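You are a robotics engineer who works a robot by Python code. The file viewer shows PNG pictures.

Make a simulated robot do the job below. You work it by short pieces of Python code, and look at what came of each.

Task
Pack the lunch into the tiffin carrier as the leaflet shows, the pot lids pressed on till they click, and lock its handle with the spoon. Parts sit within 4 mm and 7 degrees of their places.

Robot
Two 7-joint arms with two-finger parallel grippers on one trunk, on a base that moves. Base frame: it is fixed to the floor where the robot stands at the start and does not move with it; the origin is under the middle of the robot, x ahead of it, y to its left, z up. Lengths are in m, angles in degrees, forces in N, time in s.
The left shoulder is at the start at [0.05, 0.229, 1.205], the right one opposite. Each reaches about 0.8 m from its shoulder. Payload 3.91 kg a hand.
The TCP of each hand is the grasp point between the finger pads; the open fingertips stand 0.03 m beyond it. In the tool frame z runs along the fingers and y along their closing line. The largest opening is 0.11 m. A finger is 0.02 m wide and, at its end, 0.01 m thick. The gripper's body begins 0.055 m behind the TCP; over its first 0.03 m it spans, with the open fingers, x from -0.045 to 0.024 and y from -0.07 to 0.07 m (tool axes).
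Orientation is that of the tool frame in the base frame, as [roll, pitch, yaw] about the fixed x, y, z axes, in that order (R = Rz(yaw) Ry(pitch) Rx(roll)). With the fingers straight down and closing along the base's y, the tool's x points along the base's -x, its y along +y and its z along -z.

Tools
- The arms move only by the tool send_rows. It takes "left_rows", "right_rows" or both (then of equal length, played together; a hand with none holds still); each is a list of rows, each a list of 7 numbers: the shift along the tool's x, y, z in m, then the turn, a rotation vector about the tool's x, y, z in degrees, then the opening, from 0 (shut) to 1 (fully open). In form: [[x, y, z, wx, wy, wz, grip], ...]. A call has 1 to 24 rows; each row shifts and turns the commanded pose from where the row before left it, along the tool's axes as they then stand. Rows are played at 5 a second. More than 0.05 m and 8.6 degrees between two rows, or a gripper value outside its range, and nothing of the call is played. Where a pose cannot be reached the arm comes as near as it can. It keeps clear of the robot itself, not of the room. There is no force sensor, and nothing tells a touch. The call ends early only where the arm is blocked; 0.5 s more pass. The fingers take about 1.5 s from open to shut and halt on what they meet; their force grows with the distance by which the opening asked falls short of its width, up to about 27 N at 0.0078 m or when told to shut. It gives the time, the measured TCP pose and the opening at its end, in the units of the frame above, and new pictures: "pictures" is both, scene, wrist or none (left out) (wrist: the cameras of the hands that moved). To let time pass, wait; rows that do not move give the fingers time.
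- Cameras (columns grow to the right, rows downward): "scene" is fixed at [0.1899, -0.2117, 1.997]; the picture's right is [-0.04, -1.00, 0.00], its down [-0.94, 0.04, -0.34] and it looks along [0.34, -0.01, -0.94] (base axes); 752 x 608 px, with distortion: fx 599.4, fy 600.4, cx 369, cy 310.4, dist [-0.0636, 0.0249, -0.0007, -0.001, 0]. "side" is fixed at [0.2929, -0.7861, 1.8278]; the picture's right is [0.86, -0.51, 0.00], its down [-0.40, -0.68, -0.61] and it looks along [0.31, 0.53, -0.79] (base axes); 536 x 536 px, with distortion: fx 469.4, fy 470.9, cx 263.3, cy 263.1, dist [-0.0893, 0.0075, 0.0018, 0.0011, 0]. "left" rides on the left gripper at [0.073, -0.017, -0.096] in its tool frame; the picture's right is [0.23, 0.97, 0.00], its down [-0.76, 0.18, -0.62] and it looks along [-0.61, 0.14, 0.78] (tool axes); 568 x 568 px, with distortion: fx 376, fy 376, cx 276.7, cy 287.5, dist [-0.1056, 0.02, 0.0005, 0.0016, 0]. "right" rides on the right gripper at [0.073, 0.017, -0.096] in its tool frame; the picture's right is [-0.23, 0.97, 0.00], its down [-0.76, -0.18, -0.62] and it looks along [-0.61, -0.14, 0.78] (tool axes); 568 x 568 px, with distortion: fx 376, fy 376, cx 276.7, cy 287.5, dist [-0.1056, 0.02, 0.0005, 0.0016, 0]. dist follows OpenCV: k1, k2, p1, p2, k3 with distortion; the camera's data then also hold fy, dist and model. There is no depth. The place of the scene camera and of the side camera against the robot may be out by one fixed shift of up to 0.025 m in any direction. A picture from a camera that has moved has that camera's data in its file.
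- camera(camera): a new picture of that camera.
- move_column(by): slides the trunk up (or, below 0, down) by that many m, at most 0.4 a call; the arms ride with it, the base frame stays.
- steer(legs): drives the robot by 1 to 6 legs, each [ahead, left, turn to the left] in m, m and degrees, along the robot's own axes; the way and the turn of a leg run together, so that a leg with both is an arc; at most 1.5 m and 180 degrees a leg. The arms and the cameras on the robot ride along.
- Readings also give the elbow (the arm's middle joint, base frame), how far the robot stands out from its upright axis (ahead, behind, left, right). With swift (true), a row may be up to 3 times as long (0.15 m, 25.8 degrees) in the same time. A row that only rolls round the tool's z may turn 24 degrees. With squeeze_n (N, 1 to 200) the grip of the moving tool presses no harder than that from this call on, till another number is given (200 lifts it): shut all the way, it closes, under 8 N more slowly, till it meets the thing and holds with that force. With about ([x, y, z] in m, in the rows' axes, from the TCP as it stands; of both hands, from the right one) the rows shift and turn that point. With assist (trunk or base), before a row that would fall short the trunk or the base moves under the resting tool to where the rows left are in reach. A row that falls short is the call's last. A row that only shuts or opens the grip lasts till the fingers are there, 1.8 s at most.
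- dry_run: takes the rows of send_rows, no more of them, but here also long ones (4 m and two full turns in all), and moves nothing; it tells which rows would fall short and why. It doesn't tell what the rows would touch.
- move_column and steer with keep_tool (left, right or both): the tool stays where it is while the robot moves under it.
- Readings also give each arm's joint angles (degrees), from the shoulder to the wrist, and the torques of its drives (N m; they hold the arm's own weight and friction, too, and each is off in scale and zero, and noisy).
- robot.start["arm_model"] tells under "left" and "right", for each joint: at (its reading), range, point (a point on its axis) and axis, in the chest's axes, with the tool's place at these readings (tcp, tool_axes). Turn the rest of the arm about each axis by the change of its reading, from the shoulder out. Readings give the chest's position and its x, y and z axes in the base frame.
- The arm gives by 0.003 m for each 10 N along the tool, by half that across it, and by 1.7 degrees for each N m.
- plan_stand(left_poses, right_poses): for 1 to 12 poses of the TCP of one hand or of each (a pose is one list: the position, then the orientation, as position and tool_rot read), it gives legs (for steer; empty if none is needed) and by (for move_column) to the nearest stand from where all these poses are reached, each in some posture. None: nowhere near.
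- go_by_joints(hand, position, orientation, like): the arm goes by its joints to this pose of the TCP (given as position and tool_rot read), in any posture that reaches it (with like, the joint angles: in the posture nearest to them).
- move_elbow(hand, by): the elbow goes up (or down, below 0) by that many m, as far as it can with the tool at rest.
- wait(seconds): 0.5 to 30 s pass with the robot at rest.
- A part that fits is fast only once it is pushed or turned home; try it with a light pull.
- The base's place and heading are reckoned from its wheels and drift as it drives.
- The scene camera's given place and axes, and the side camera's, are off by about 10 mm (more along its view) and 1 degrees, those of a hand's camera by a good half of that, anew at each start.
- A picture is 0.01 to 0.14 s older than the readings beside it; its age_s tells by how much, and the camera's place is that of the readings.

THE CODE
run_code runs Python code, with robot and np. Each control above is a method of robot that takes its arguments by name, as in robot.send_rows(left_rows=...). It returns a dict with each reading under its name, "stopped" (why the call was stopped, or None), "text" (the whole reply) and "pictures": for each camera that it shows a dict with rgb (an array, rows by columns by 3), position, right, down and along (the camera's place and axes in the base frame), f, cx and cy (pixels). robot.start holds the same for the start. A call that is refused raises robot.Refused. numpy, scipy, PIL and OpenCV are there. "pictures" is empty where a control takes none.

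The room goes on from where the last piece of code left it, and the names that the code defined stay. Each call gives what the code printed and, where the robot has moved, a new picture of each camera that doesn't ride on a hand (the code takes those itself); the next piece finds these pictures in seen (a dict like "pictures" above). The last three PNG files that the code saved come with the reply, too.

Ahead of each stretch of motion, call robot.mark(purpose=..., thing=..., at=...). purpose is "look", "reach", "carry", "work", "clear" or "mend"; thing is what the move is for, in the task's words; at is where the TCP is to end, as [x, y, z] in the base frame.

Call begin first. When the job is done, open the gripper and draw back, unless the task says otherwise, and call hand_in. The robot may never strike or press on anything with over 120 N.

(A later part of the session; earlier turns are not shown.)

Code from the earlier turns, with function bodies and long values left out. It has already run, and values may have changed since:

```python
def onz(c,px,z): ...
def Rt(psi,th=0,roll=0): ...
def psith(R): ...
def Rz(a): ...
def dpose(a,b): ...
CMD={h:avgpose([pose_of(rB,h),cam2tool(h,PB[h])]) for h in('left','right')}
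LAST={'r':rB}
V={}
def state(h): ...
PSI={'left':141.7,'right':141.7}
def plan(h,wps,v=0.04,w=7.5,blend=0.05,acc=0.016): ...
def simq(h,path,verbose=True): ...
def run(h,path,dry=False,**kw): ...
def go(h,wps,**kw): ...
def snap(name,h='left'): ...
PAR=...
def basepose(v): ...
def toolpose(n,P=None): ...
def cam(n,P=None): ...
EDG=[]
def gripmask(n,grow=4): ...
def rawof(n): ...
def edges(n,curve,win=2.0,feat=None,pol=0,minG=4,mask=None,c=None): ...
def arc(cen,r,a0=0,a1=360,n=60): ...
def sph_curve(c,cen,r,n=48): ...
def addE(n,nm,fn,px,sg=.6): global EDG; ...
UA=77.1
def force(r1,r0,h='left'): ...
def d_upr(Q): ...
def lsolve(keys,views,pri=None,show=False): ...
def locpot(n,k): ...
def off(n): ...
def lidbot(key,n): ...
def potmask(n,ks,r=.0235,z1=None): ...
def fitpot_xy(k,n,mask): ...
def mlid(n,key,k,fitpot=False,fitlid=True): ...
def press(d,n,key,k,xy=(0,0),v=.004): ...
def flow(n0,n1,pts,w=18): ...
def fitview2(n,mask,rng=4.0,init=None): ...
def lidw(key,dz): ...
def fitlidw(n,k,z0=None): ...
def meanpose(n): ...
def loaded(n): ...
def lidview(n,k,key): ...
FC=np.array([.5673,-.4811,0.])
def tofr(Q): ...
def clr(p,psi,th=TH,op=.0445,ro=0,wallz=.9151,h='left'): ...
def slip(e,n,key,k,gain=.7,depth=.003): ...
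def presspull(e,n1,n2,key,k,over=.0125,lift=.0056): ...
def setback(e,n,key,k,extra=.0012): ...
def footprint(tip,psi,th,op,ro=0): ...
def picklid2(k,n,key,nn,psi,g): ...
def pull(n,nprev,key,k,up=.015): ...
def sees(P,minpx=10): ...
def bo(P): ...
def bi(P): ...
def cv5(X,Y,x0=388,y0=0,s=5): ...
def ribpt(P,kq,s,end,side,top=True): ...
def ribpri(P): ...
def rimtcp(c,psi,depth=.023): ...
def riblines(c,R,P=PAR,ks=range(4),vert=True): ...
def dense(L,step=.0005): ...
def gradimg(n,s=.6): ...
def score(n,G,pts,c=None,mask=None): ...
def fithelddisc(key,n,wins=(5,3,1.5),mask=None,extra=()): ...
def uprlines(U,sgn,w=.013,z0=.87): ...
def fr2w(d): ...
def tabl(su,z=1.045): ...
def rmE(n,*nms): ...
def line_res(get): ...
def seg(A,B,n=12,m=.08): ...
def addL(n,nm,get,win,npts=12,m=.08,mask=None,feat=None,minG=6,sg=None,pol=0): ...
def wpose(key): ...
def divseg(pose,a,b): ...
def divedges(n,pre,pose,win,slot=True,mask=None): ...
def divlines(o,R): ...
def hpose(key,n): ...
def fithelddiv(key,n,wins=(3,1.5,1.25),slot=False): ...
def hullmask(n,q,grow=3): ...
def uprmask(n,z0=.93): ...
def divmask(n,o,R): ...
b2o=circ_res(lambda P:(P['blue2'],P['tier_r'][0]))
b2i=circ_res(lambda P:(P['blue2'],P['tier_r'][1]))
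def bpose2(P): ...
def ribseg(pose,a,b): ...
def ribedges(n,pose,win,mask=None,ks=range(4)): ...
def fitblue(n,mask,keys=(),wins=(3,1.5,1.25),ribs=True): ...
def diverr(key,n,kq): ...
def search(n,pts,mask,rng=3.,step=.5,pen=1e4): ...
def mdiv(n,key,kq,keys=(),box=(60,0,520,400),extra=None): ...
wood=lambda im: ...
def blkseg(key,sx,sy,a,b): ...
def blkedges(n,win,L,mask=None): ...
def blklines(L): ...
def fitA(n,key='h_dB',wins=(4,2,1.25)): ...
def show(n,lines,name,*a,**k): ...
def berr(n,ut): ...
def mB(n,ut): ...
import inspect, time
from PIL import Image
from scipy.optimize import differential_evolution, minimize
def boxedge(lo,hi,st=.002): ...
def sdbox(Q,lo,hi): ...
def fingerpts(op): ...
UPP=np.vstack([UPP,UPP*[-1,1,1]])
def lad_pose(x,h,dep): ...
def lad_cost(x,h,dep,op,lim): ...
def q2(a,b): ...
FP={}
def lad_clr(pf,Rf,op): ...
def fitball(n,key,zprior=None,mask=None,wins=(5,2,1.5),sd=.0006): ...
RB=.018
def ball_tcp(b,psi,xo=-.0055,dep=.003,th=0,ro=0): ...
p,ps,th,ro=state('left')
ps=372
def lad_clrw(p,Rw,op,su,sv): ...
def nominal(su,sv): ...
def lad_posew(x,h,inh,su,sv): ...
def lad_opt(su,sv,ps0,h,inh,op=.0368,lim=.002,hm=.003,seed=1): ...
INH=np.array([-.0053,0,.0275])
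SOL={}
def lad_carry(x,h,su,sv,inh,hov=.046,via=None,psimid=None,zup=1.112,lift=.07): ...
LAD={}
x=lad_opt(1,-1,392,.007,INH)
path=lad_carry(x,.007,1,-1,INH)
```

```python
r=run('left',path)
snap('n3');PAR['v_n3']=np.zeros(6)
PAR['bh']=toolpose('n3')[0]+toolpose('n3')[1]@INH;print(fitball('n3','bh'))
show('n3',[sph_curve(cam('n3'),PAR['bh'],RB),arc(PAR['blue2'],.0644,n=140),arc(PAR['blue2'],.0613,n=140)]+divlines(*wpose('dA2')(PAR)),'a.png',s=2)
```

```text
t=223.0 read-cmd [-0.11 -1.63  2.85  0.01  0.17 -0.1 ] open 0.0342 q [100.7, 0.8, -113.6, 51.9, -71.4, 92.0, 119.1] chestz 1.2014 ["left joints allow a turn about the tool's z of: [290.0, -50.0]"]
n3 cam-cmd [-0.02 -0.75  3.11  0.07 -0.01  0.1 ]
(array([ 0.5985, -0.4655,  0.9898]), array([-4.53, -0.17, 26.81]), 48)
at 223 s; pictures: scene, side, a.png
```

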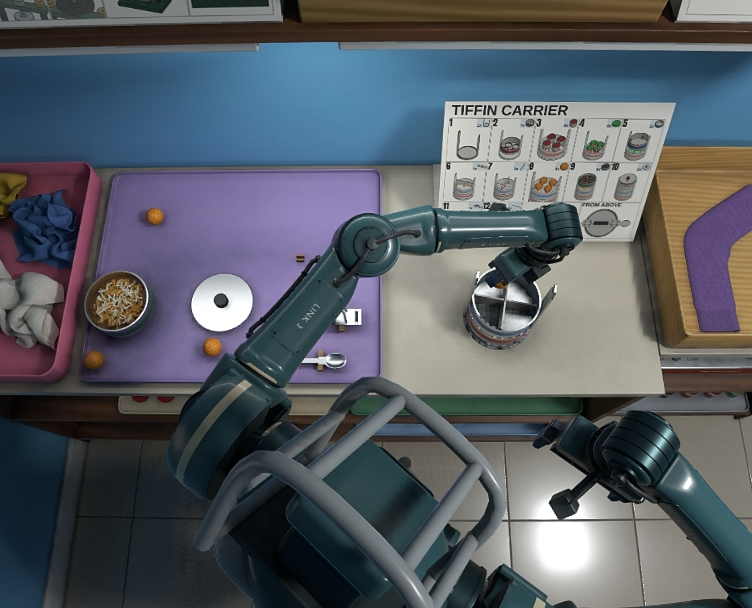

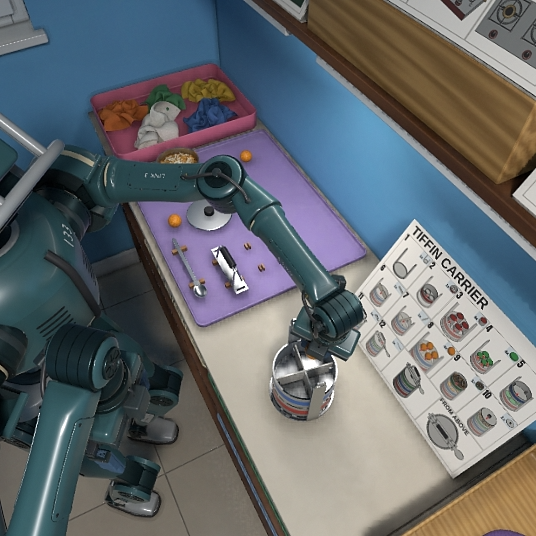

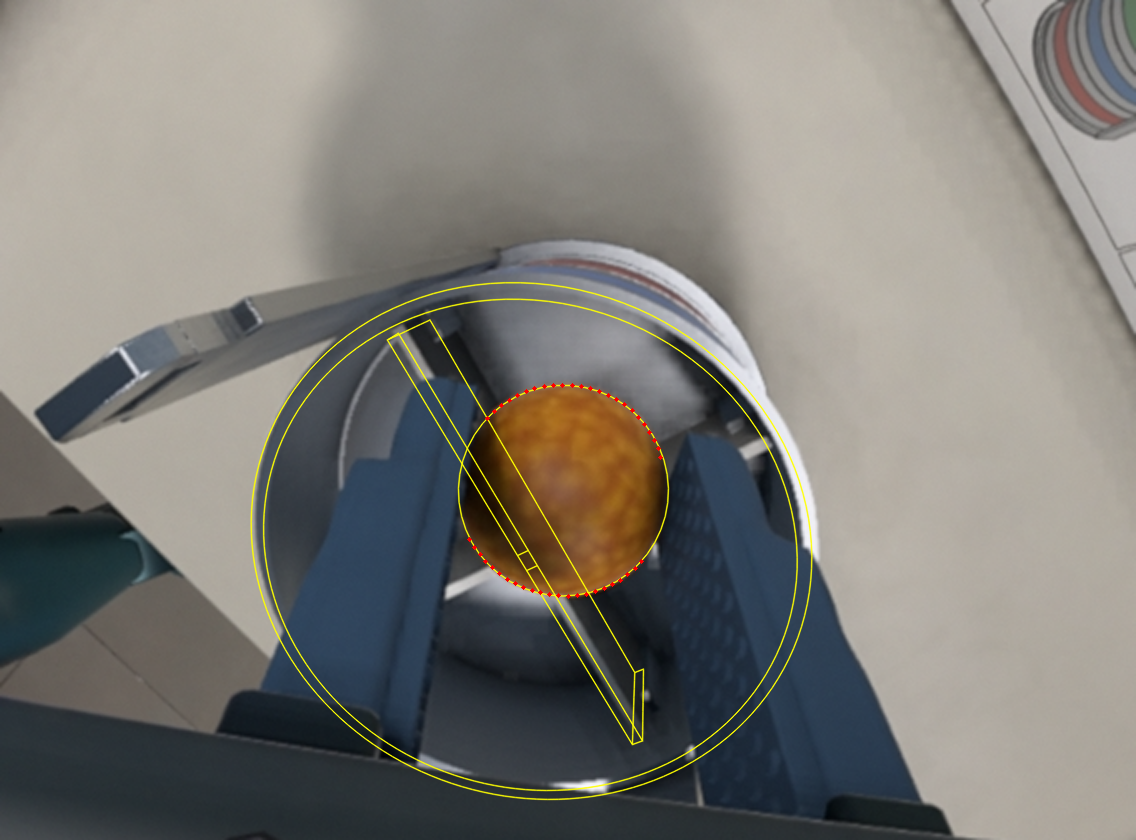

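```python
PAR['dB2']=np.r_[PAR['dA2'][:3],PAR['dA2'][3]+np.pi/2]
def ballmask(n,key): return hullmask(n,sph_curve(cam(n),PAR[key],RB+.0003),3)
def divtop(key,s):
    def g(P):
        o,Rd=wpose(key)(P);L,t,_=P['div'];return o+Rd@[-L+.002,s*t,0],o+Rd@[L-.002,s*t,0]
    return g
m=ballmask('n3','bh')|uprmask('n3',.96)
pts=np.vstack([arc(PAR['blue2'],r_,n=140) for r_ in PAR['tier_r']]+[np.linspace(*divtop(k,s)(PAR),60) for k in('dA2','dB2') for s in(1,-1)])
search('n3',pts,m);print(PAR['v_n3']*1000)
fitblue('n3',m,ribs=False)
def dtl(): return [np.linspace(*divtop(k,s)(PAR),60) for k in('dA2','dB2') for s in(1,-1)]
show('n3',[arc(PAR['blue2'],.0644,n=140),arc(PAR['blue2'],.0613,n=140)]+dtl(),'a.png',box=(110,105,430,415),s=5,g=.7)
show('n3',[],'b.png',box=(110,105,430,415),s=5,g=.7,dots=False)
```

```text
[-2.  -0.5  0.5  0.   0.   0. ]
view n3 [ 0.18 -0.21 -1.25] [-0.06  1.61 -0.01] yaw [76.65]
at 223 s; pictures: a.png, b.png
```

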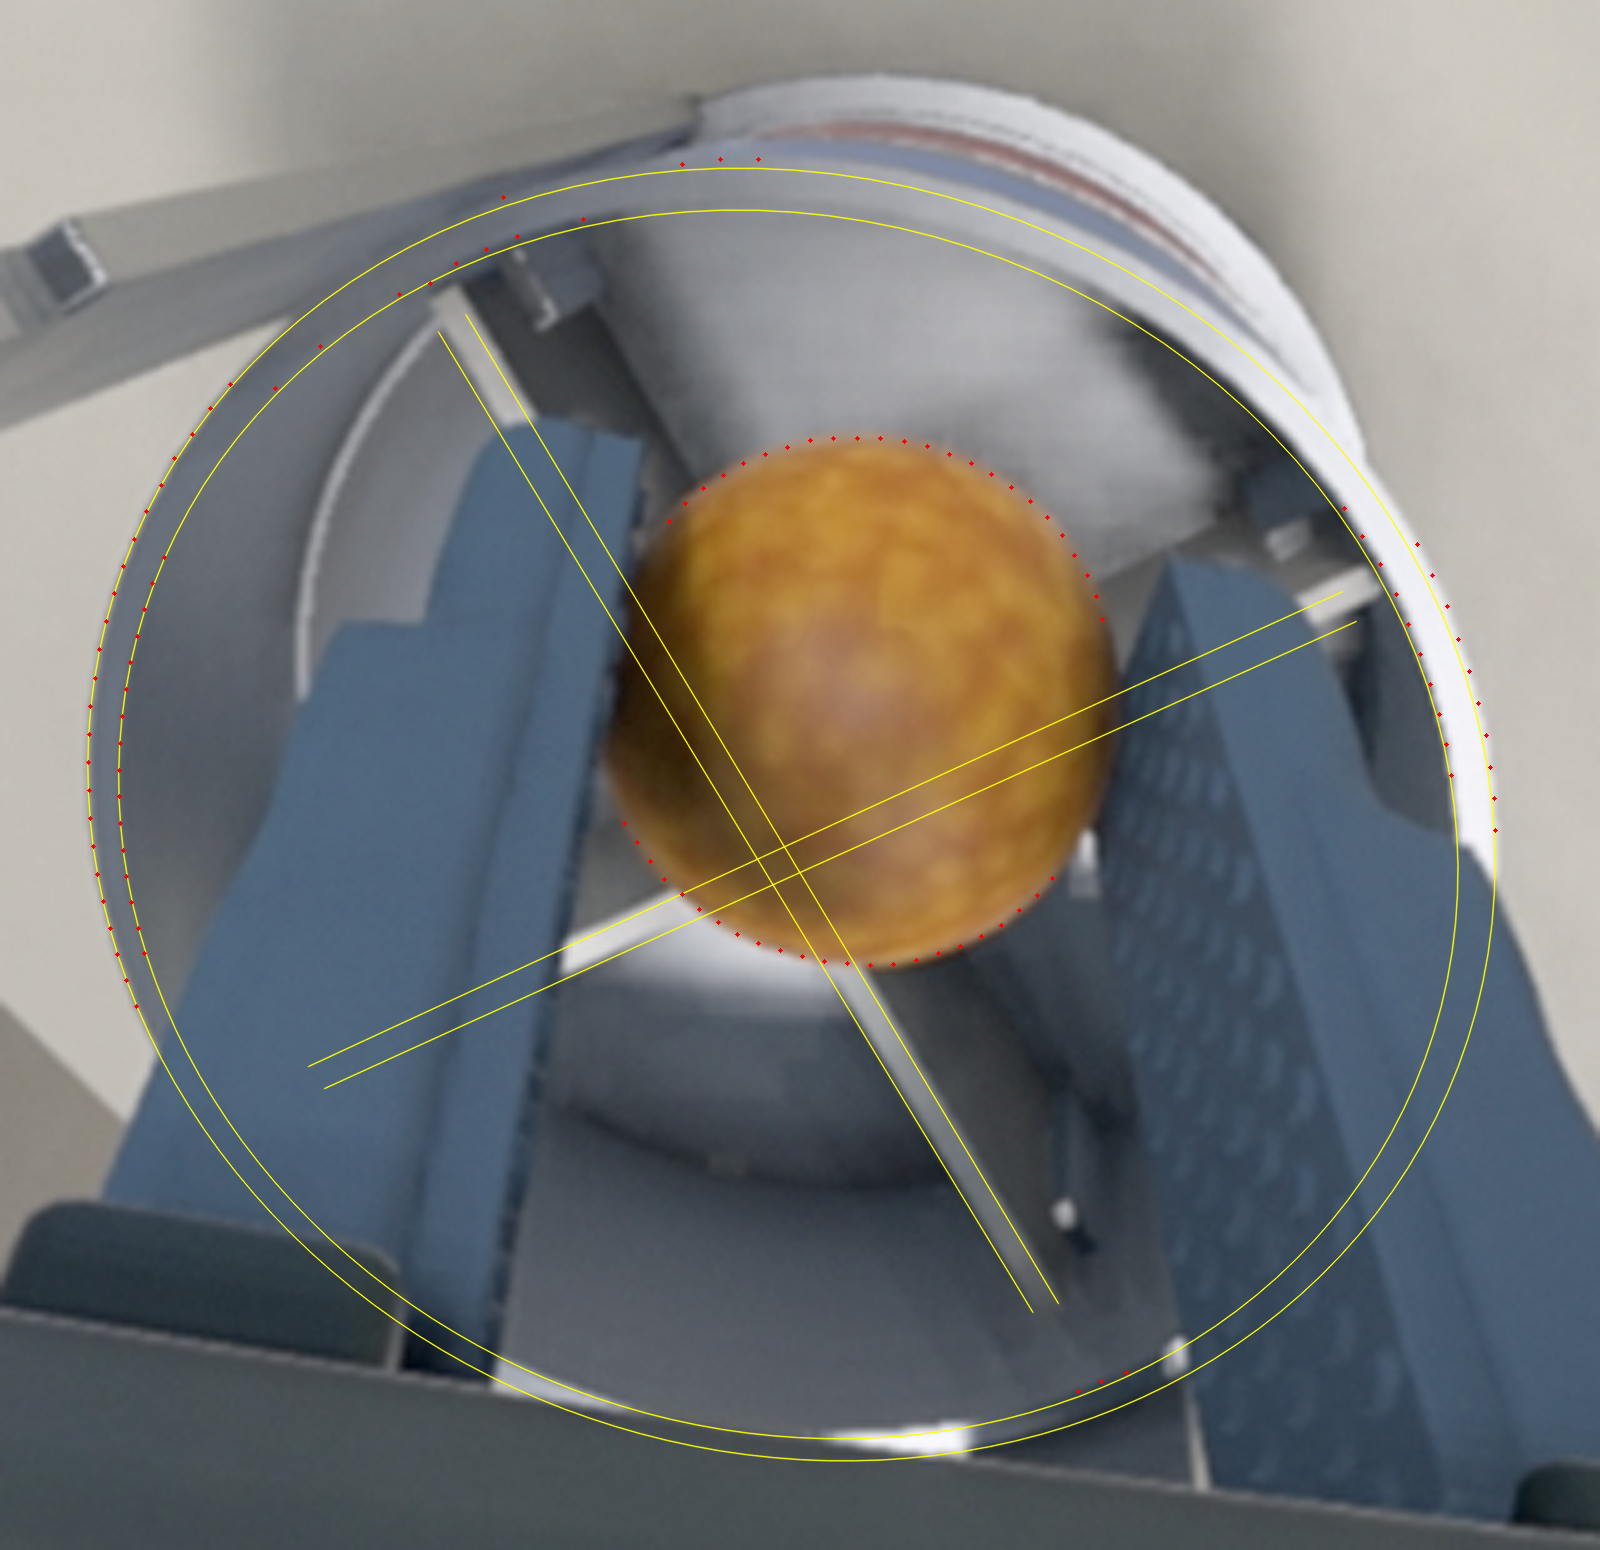

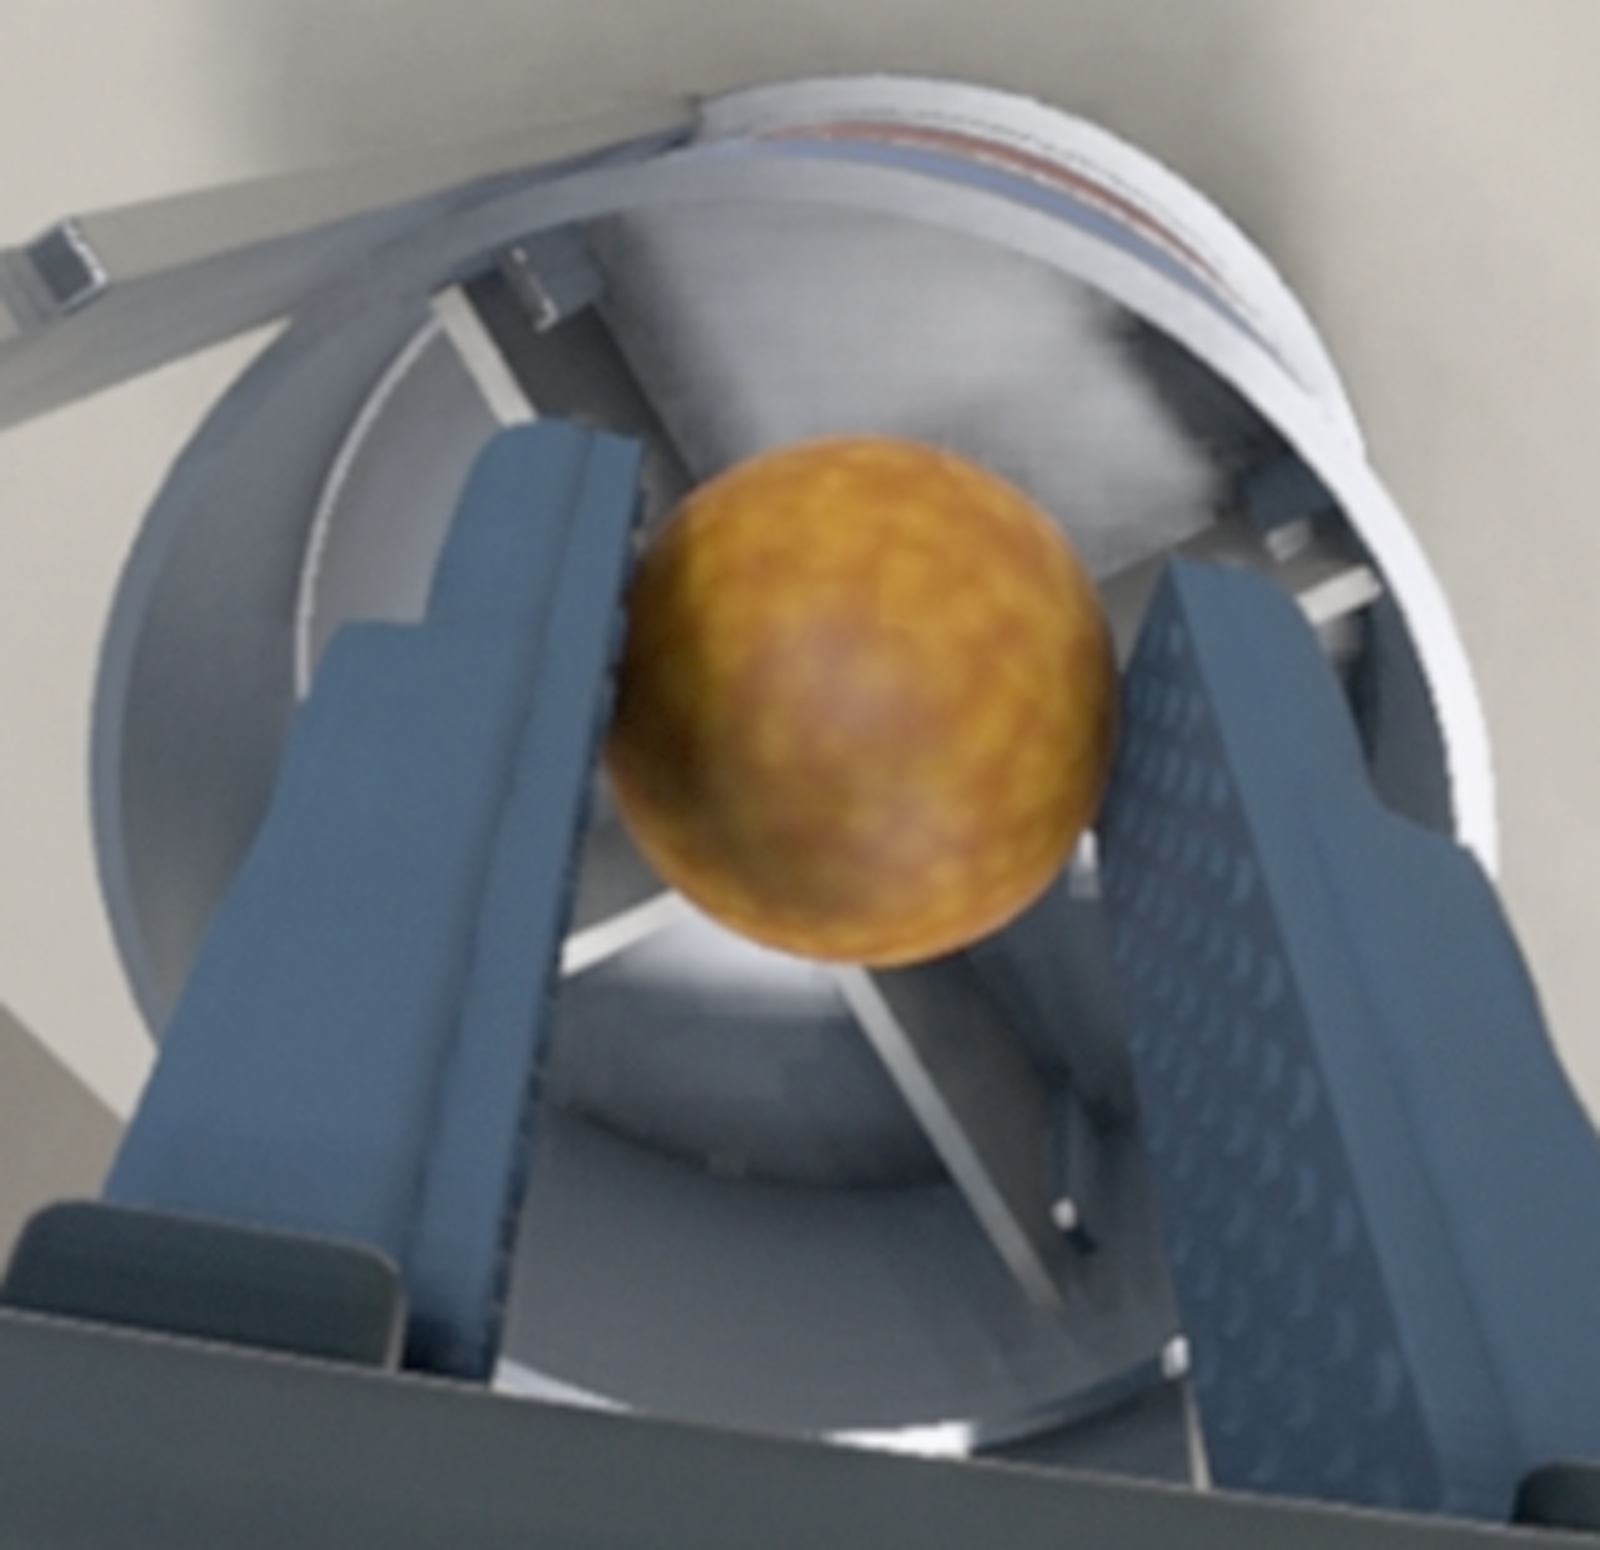

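```python
def rotpri(n,sg=.002): return lambda P:np.tile(P['v_'+n][3:]/sg/6,36)
def fitq(n,m,wins=(3,2,1.25,1.25),keys=(),div=True):
    for w in wins:
        for nm,fn_,i in(('b2o',b2o,0),('b2i',b2i,1)): rmE(n,nm);addE(n,nm,fn_,edges(n,arc(PAR['blue2'],PAR['tier_r'][i],n=160),w,mask=m,minG=3))
        if div:
            for k in('dA2','dB2'):
                for s in(1,-1): addL(n,f'{k}{s}',divtop(k,s),min(w,2),npts=50,m=.01,mask=m,minG=6)
        lsolve(['v_'+n]+list(keys if w<2 else ()),[n],pri=rotpri(n))
    print('view',n,(PAR['v_'+n][:3]*1000).round(2),np.degrees(PAR['v_'+n][3:]).round(2))
search('n3',pts,m,rng=6,step=.75,pen=3e3);print(PAR['v_n3']*1000)
fitq('n3',m)
def showq(n,name='a.png',box=(110,105,430,415),s=5,extra=[]): show(n,[arc(PAR['blue2'],.0644,n=140),arc(PAR['blue2'],.0613,n=140)]+dtl()+extra,name,box=box,s=s,g=.7)
up=[np.array([[su*u,v,z] for v,z in((.013,.87),(.013,1.02),(.01,1.02),(.01,1.042),(.007,1.045),(-.007,1.045),(-.01,1.042),(-.01,1.02),(-.013,1.02),(-.013,.87))])@Rz(UA).T+FC for su in(1,) for u in(.0663,.07)]
showq('n3',box=(0,105,430,415),s=4,extra=up)
```

```text
[-2.25 -0.75  0.    0.    0.    0.  ]
view n3 [-0.2   0.04 -0.73] [-0.28  1.16 -0.21]
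at 223 s; pictures: a.png
```

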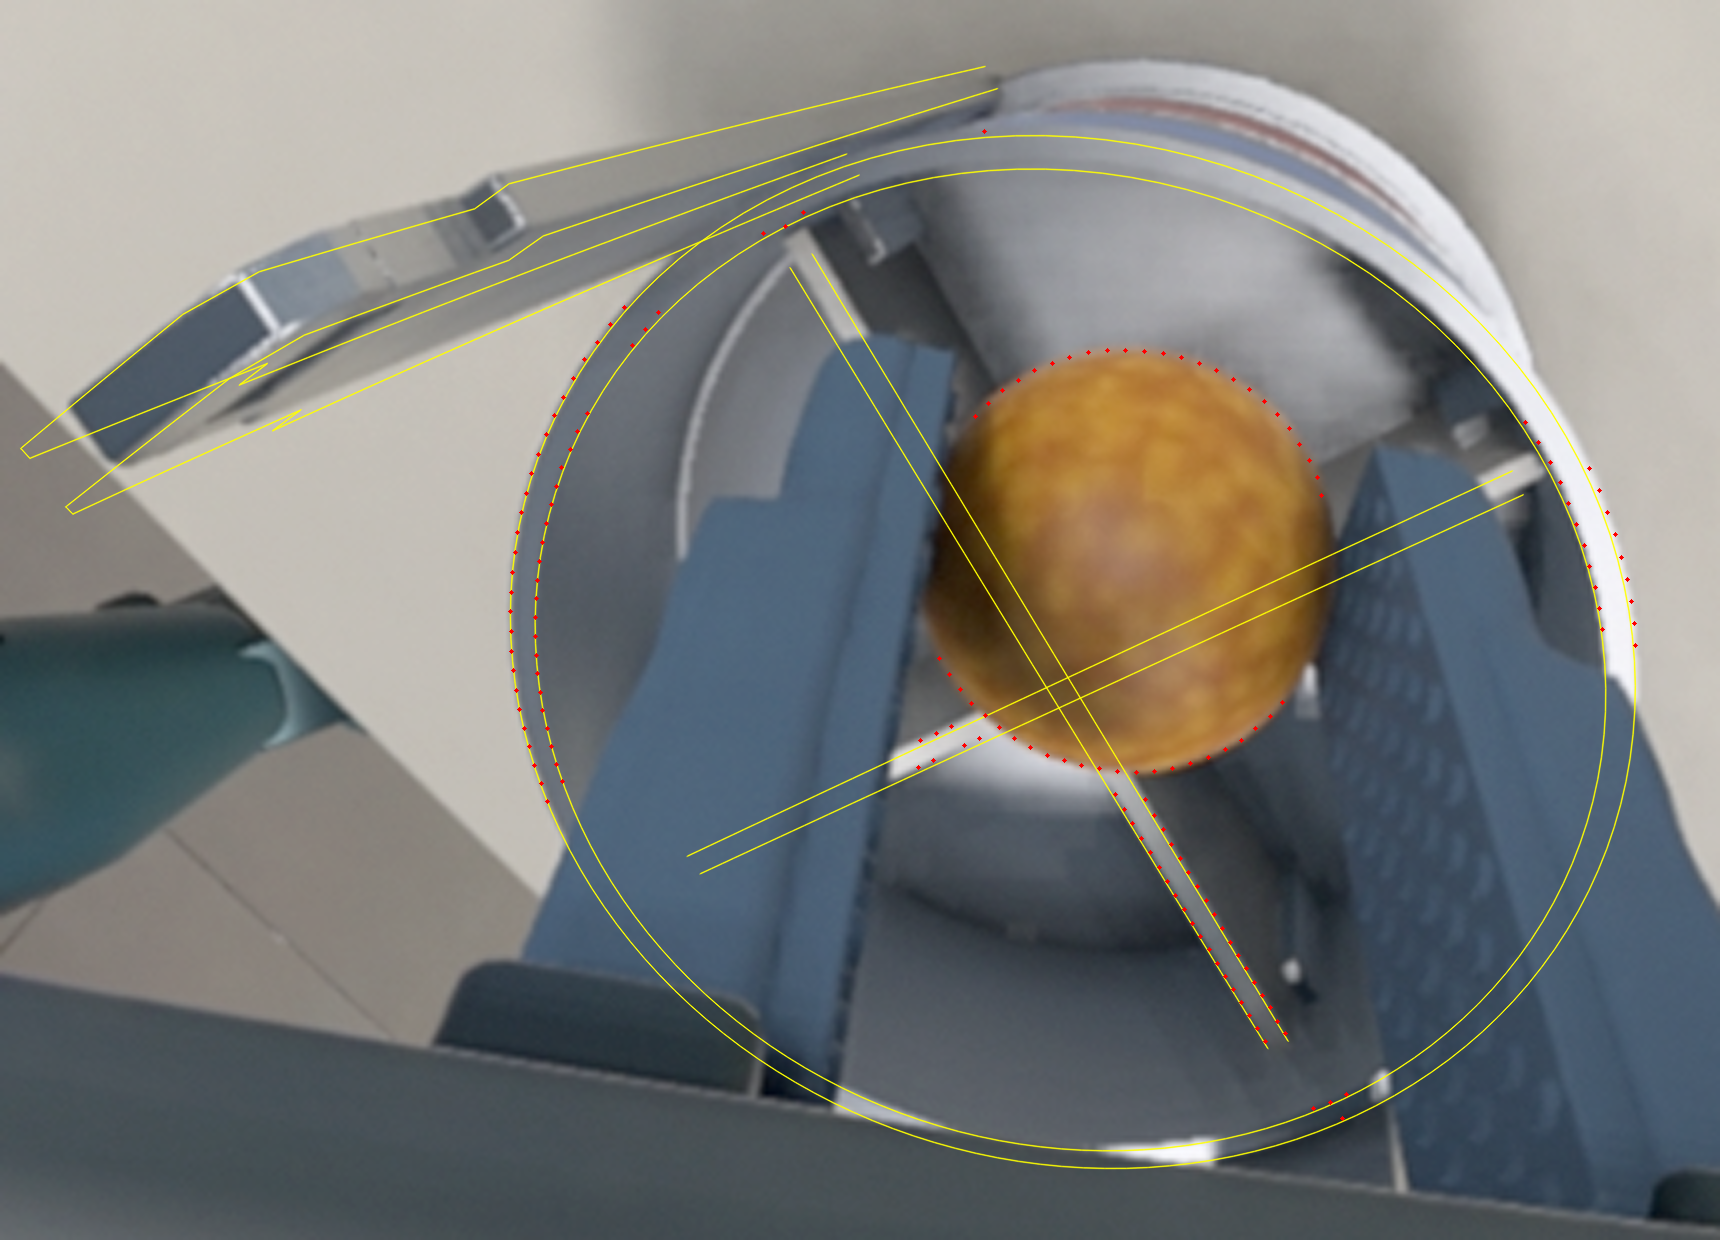

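```python
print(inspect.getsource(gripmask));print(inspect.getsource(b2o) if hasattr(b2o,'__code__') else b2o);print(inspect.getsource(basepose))
im=rawof('n3').copy();im[gripmask('n3')]=im[gripmask('n3')]//2+[100,0,0];im[m]=im[m]//2+[0,100,0]
Image.fromarray(im.astype(np.uint8)).resize((1136,1136)).save('a.png')
print([ (e[1],len(e[3]),round(e[4],2)) for e in EDG if e[0]=='n3'])
```

```text
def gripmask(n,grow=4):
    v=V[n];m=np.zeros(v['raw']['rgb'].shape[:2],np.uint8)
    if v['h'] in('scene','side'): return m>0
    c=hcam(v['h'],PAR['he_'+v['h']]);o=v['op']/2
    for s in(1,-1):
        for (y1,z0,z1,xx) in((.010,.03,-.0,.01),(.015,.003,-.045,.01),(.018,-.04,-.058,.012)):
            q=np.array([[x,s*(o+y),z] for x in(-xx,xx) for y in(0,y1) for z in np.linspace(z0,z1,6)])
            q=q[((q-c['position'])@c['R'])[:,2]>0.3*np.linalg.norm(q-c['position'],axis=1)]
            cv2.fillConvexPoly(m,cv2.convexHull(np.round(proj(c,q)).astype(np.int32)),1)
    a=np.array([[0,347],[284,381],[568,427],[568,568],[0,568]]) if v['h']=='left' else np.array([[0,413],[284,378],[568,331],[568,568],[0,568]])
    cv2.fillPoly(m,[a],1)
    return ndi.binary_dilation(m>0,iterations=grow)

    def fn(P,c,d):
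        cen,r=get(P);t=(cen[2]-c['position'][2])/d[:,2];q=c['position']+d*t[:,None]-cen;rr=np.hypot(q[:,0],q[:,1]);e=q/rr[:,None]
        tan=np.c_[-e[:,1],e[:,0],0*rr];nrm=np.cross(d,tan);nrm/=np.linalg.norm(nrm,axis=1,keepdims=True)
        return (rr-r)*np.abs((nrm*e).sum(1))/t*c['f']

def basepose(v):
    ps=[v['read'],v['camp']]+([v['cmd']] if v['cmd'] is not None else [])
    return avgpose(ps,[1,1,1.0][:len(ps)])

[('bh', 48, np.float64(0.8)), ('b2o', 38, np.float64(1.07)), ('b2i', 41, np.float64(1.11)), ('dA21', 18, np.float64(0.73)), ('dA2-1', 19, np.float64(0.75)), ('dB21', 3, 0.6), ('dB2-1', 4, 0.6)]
at 223 s; pictures: a.png
```

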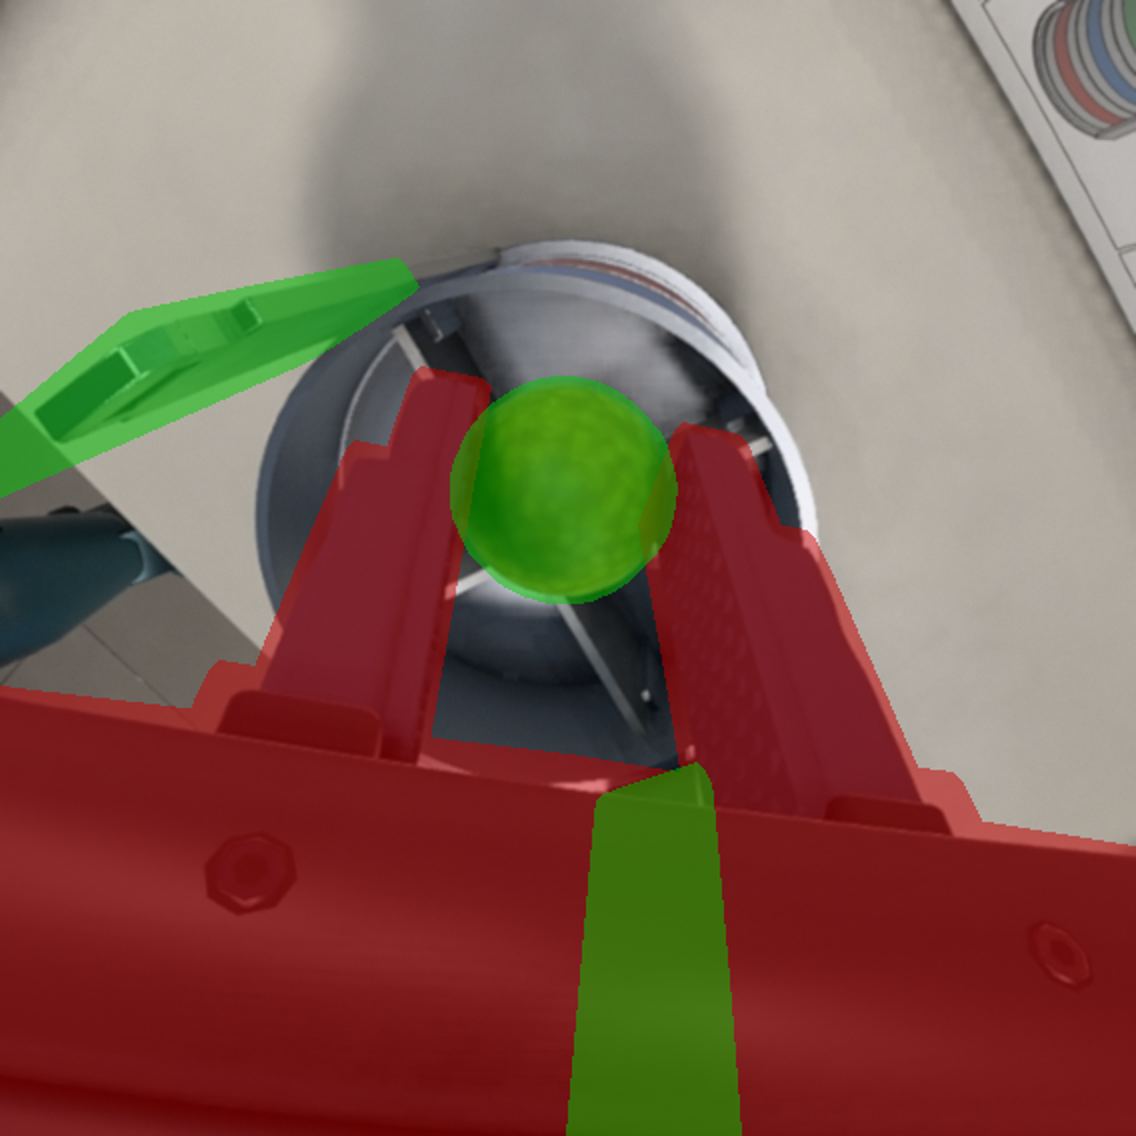

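```python
def fitq(n,m,wins=(3,2,1.25,1.25),keys=(),div=True,sg=.0006,quiet=False):
    for w in wins:
        for nm,fn_,i in(('b2o',b2o,0),('b2i',b2i,1)): rmE(n,nm);addE(n,nm,fn_,edges(n,arc(PAR['blue2'],PAR['tier_r'][i],n=160),w,mask=m,minG=3))
        if div:
            for k in('dA2','dB2'):
                for s in(1,-1): addL(n,f'{k}{s}',divtop(k,s),min(w,2),npts=50,m=.01,mask=m,minG=6)
        lsolve(['v_'+n]+list(keys if w<2 else ()),[n],pri=rotpri(n,sg))
    c=cam(n);res={e[1]:(len(e[3]),round(float(np.median(np.abs(e[2](PAR,c,e[3]@c['R'].T)))),2)) for e in EDG if e[0]==n}
    print('view',n,(PAR['v_'+n][:3]*1000).round(2),np.degrees(PAR['v_'+n][3:]).round(2),res)
for st in([-2.25,-.75,0],[-3,-1,-1],[-3.5,-1.5,1],[-2,-2,-2]):
    PAR['v_n3']=np.r_[np.array(st)/1000,0,0,0];fitq('n3',m)
showq('n3',box=(0,105,430,415),s=4,extra=up)
```

```text
view n3 [-1.37  0.4  -0.65] [-0.02  0.1  -0.09] {'bh': (48, 1.64), 'b2o': (34, 0.48), 'b2i': (36, 0.38), 'dA21': (19, 1.02), 'dA2-1': (18, 0.98)}
view n3 [-1.38  0.39 -0.68] [-0.02  0.1  -0.09] {'bh': (48, 1.66), 'b2o': (34, 0.51), 'b2i': (36, 0.38), 'dA21': (19, 1.01), 'dA2-1': (18, 0.98)}
view n3 [-0.    0.09  0.22] [ 0.01  0.01 -0.01] {'bh': (48, 0.23), 'b2o': (13, 0.46), 'b2i': (17, 0.4)}
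view n3 [-1.39 -0.73 -3.21] [-0.01  0.02  0.  ] {'bh': (48, 1.46), 'b2o': (17, 0.96), 'b2i': (34, 0.74), 'dA2-1': (2, 0.67)}
at 223 s; pictures: a.png
```

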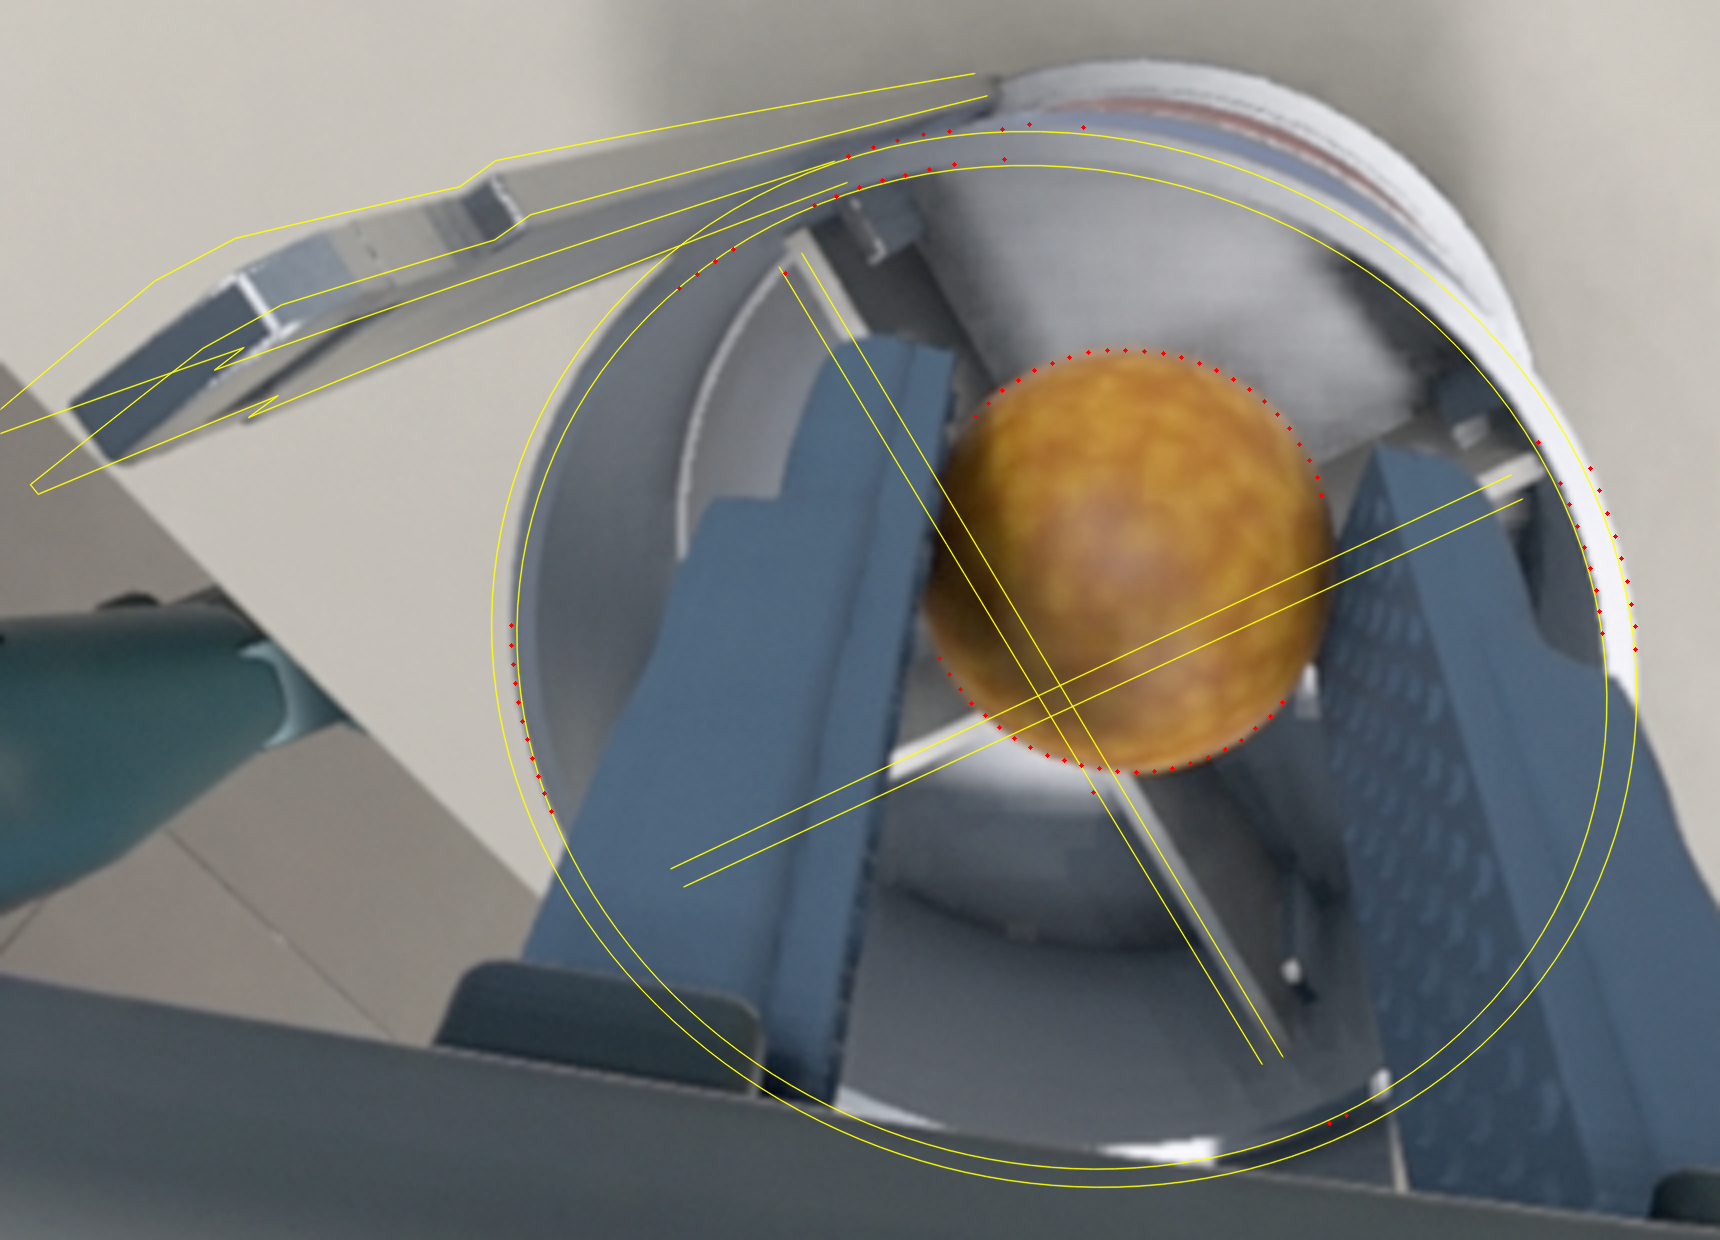

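```python
rmE('n3','bh')
search('n3',pts,m,rng=5,step=.5,pen=3e3);print(PAR['v_n3']*1000)
fitq('n3',m,sg=.002)
showq('n3',box=(0,105,430,415),s=4,extra=up)
```

```text
[-2.  -0.5  0.5  0.   0.   0. ]
view n3 [-2.04 -0.67  0.44] [ 0.    0.01 -0.01] {'b2o': (68, 0.2), 'b2i': (79, 0.16), 'dA21': (22, 0.08), 'dA2-1': (23, 0.07), 'dB21': (4, 0.04), 'dB2-1': (6, 0.13)}
at 223 s; pictures: a.png
```

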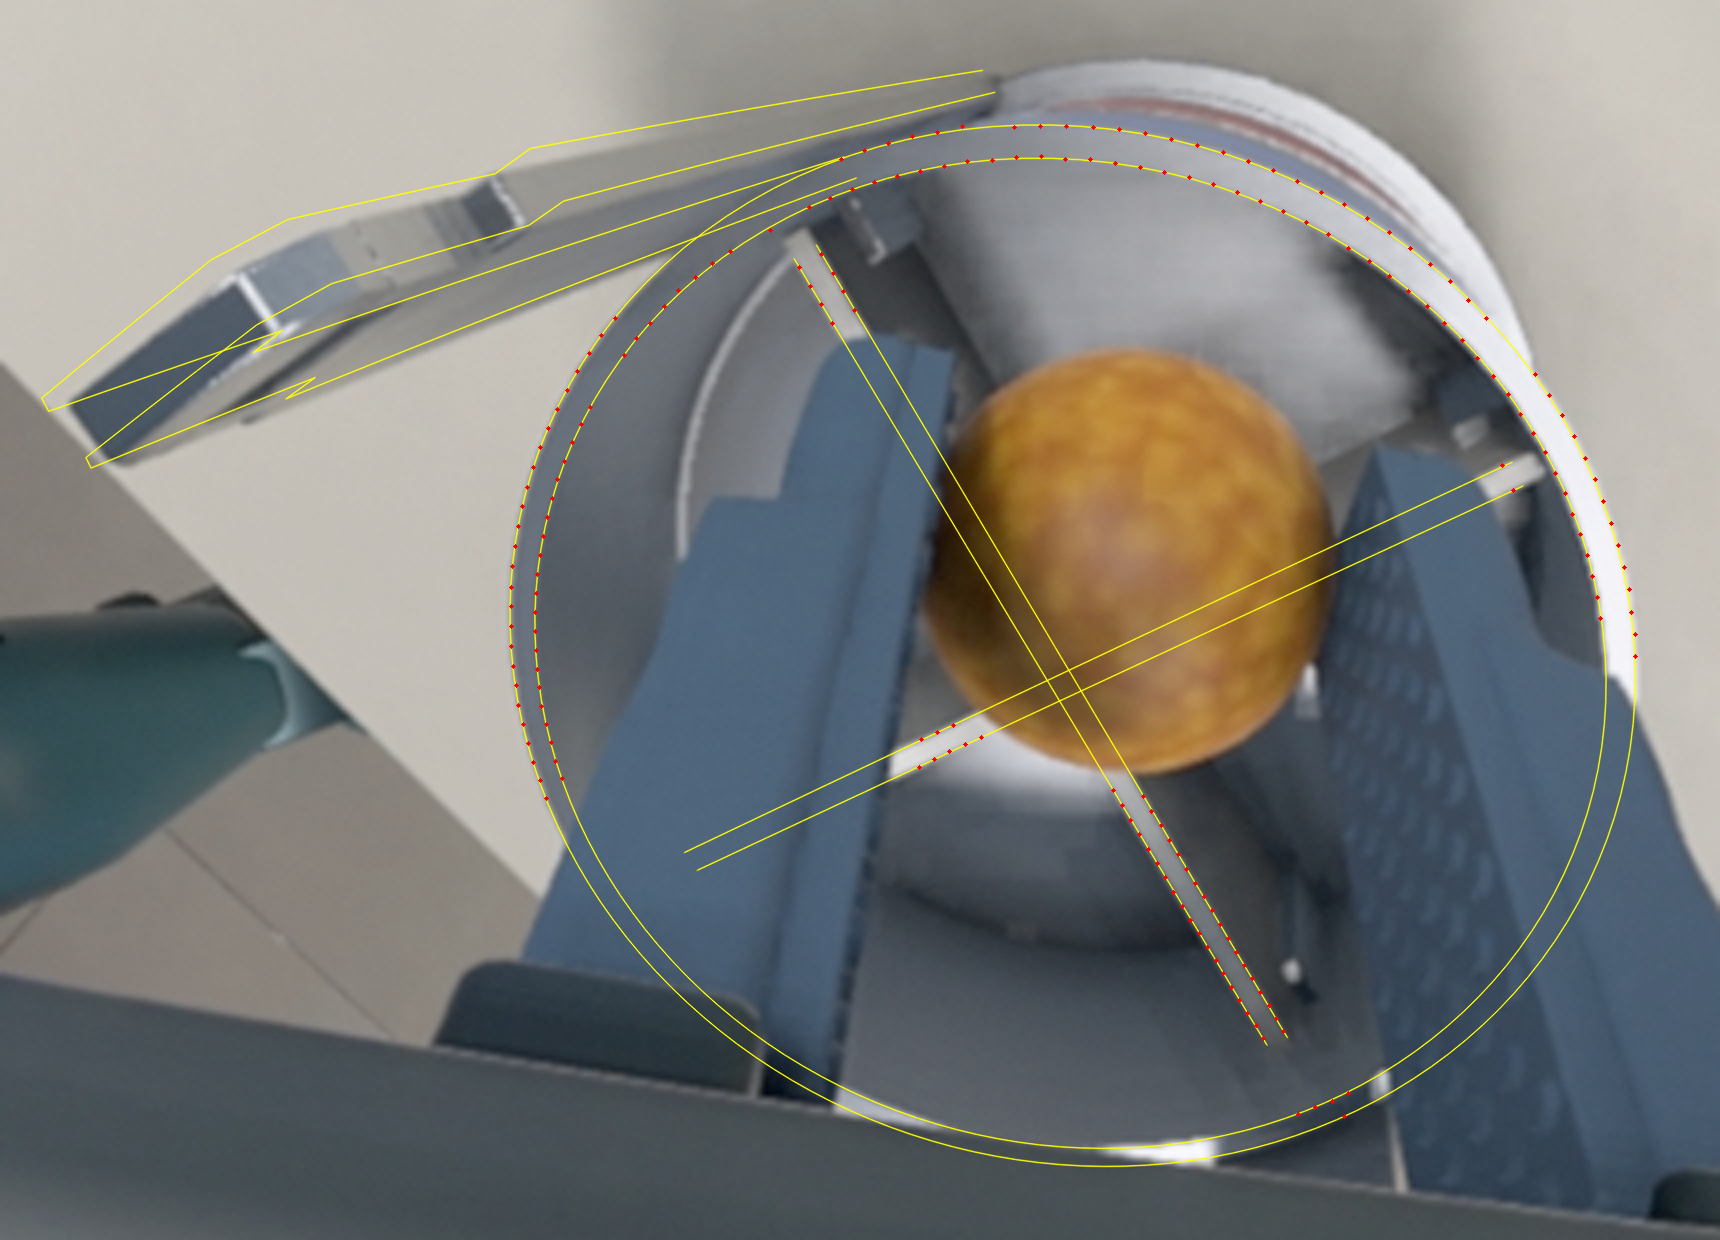

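```python
c=cam('n3');px=np.array([cv5(X,Y,0,105,4) for X,Y in((70,403),(118,465),(278,333),(238,277))])
for z in(1.042,1.0435,1.045): print(z,(tofr(onz(c,px,z))[:,:2]*1000).round(1).tolist())
def lad_state(n):
    p,Rw=toolpose(n);L=LAD;pf,Rf=lad_posew(L['x'],L['h'],L['inh'],L['su'],L['sv'])
    b=p+Rw@L['inh'];bf=pf+Rf@L['inh'];dz=b[2]-bf[2];err=b-bf-L['ax']*dz
    print('above final',round(dz*1000,1),'lateral err (u,v)',((err@Rz(UA))[:2]*1000).round(2),'clear',(lad_clrw(p,Rw,V[n]['op'],L['su'],L['sv'])*1000).round(1),'off',(off(n)*1000).round(2),'rot',dpose((p,Rw),(p,Rf))[3:])
    return dz,err
dz,err=lad_state('n3')
```

```text
1.042 [[69.6, 8.4], [65.5, 8.3], [65.9, -5.6], [69.3, -5.5]]
1.0435 [[69.2, 7.0], [65.2, 6.9], [65.6, -6.7], [68.9, -6.6]]
1.045 [[68.9, 5.6], [65.0, 5.5], [65.4, -7.8], [68.6, -7.7]]
above final 48.4 lateral err (u,v) [-1.59  1.73] clear [38.2 30.6 45.5 24.9 17.8] off [ 2.09  1.46 -2.43] rot [ 0.02  0.06 -0.01]
at 223 s; pictures: none, as the robot has not moved
```

```python
def lad_step(n,to,gain=.85,v=.014):
    dz,err=lad_state(n);d=LAD['ax']*(to-dz)-gain*err
    return go('left',[dict(d=d,v=v)],acc=.012)
def lad_look(n,prev=None,held=True,extra=False):
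    snap(n);PAR['v_'+n]=np.zeros(6);m=uprmask(n,.96)|extra
    if held:
        PAR['bh']=toolpose(n)[0]+toolpose(n)[1]@LAD['inh'];print(fitball(n,'bh'));rmE(n,'bh');m=m|ballmask(n,'bh')
    for k in PLACED: m=m|ballmask(n,k)
    pts=np.vstack([arc(PAR['blue2'],r_,n=140) for r_ in PAR['tier_r']]+dtl())
    search(n,pts,m,rng=4.5,step=.5,pen=3e3);fitq(n,m,sg=.002);return m
PLACED=[]
r0=LAST['r'];r=lad_step('n3',.017);print(force(r,r0))
lad_look('n4');lad_state('n4');showq('n4',box=(70,105,470,425),s=4)
```

```text
above final 48.4 lateral err (u,v) [-1.59  1.73] clear [38.2 30.6 45.5 24.9 17.8] off [ 2.09  1.46 -2.43] rot [ 0.02  0.06 -0.01]
Traceback (most recent call last):
  File "code161", line 13, in <module>
    r0=LAST['r'];r=lad_step('n3',.017);print(force(r,r0))
                   ~~~~~~~~^^^^^^^^^^^
  File "code161", line 4, in lad_step
    return go('left',[dict(d=d,v=v)],acc=.012)
  File "code15", line 73, in go
    return run(h,plan(h,wps,**pk),**kw)
  File "code15", line 63, in run
    r=robot.send_rows(**{h+'_rows':rows},**kw);LAST['r']=r
Refused: row 1 steps farther than a row can; nothing moved
at 223 s; pictures: scene, side
```

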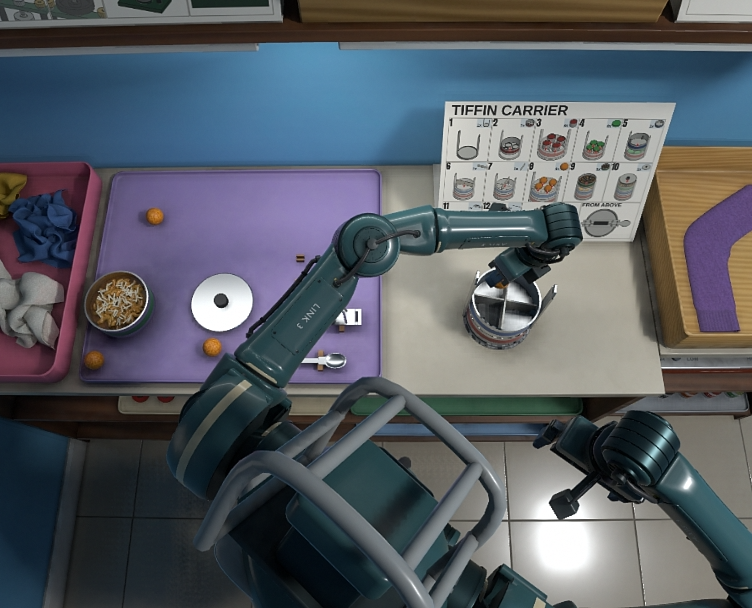

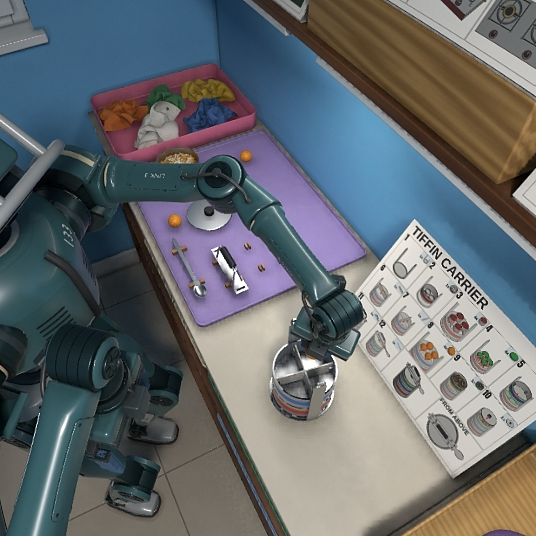

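```python
print(psith(CMD['left'][1]),LAD['x'],PSI)
```

```text
(np.float64(34.63591885227154), np.float64(-10.81485525970888), np.float64(-9.140197605967796)) [392.91986267 -10.54353407   9.29855022   0.00192101   0.00036251] {'left': np.float64(392.91986267095587), 'right': 141.7}
at 223 s; pictures: none, as the robot has not moved
```

```python
def psith(R):
    x=R[:,0];psi=np.degrees(np.arctan2(x[1],x[0]));th=-np.degrees(np.arcsin(x[2]));M=Rt(psi,th).T@R
    return psi%360,th,np.degrees(np.arctan2(M[2,1],M[1,1]))
assert np.allclose(Rt(*psith(CMD['left'][1])),CMD['left'][1]);print(psith(CMD['left'][1]))
r0=LAST['r'];r=lad_step('n3',.017);print(force(r,r0))
lad_look('n4');lad_state('n4');showq('n4',box=(70,105,470,425),s=4)
```

```text
(np.float64(32.91986267095586), np.float64(-10.543534071670113), np.float64(9.298550222817298))
above final 48.4 lateral err (u,v) [-1.59  1.73] clear [38.2 30.6 45.5 24.9 17.8] off [ 2.09  1.46 -2.43] rot [ 0.02  0.06 -0.01]
t=224.1 read-cmd [ 0.04 -2.55  1.98  0.01  0.17 -0.  ] open 0.0342 q [97.7, 1.2, -114.8, 52.1, -72.9, 89.1, 119.2] chestz 1.2014 ["left joints allow a turn about the tool's z of: [290.0, -50.0]"]
[0.  1.8 1.2]
n4 cam-cmd [-0.01 -2.03  1.98  0.04  0.02 -0.03]
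(array([ 0.601 , -0.4616,  0.9573]), array([-4.97, -0.16, 27.19]), 48)
view n4 [-1.05 -1.11  1.09] [0.   0.01 0.  ] {'b2o': (62, 0.2), 'b2i': (60, 0.13), 'dA21': (29, 0.11), 'dA2-1': (25, 0.11), 'dB21': (13, 0.08), 'dB2-1': (20, 0.08)}
above final 17.0 lateral err (u,v) [-1.15 -1.02] clear [ 8.1  1.8 14.9  0.9  8.3] off [ 1.04  2.63 -2.41] rot [ 0.01  0.07 -0.01]
at 224 s; pictures: scene, side, a.png
```

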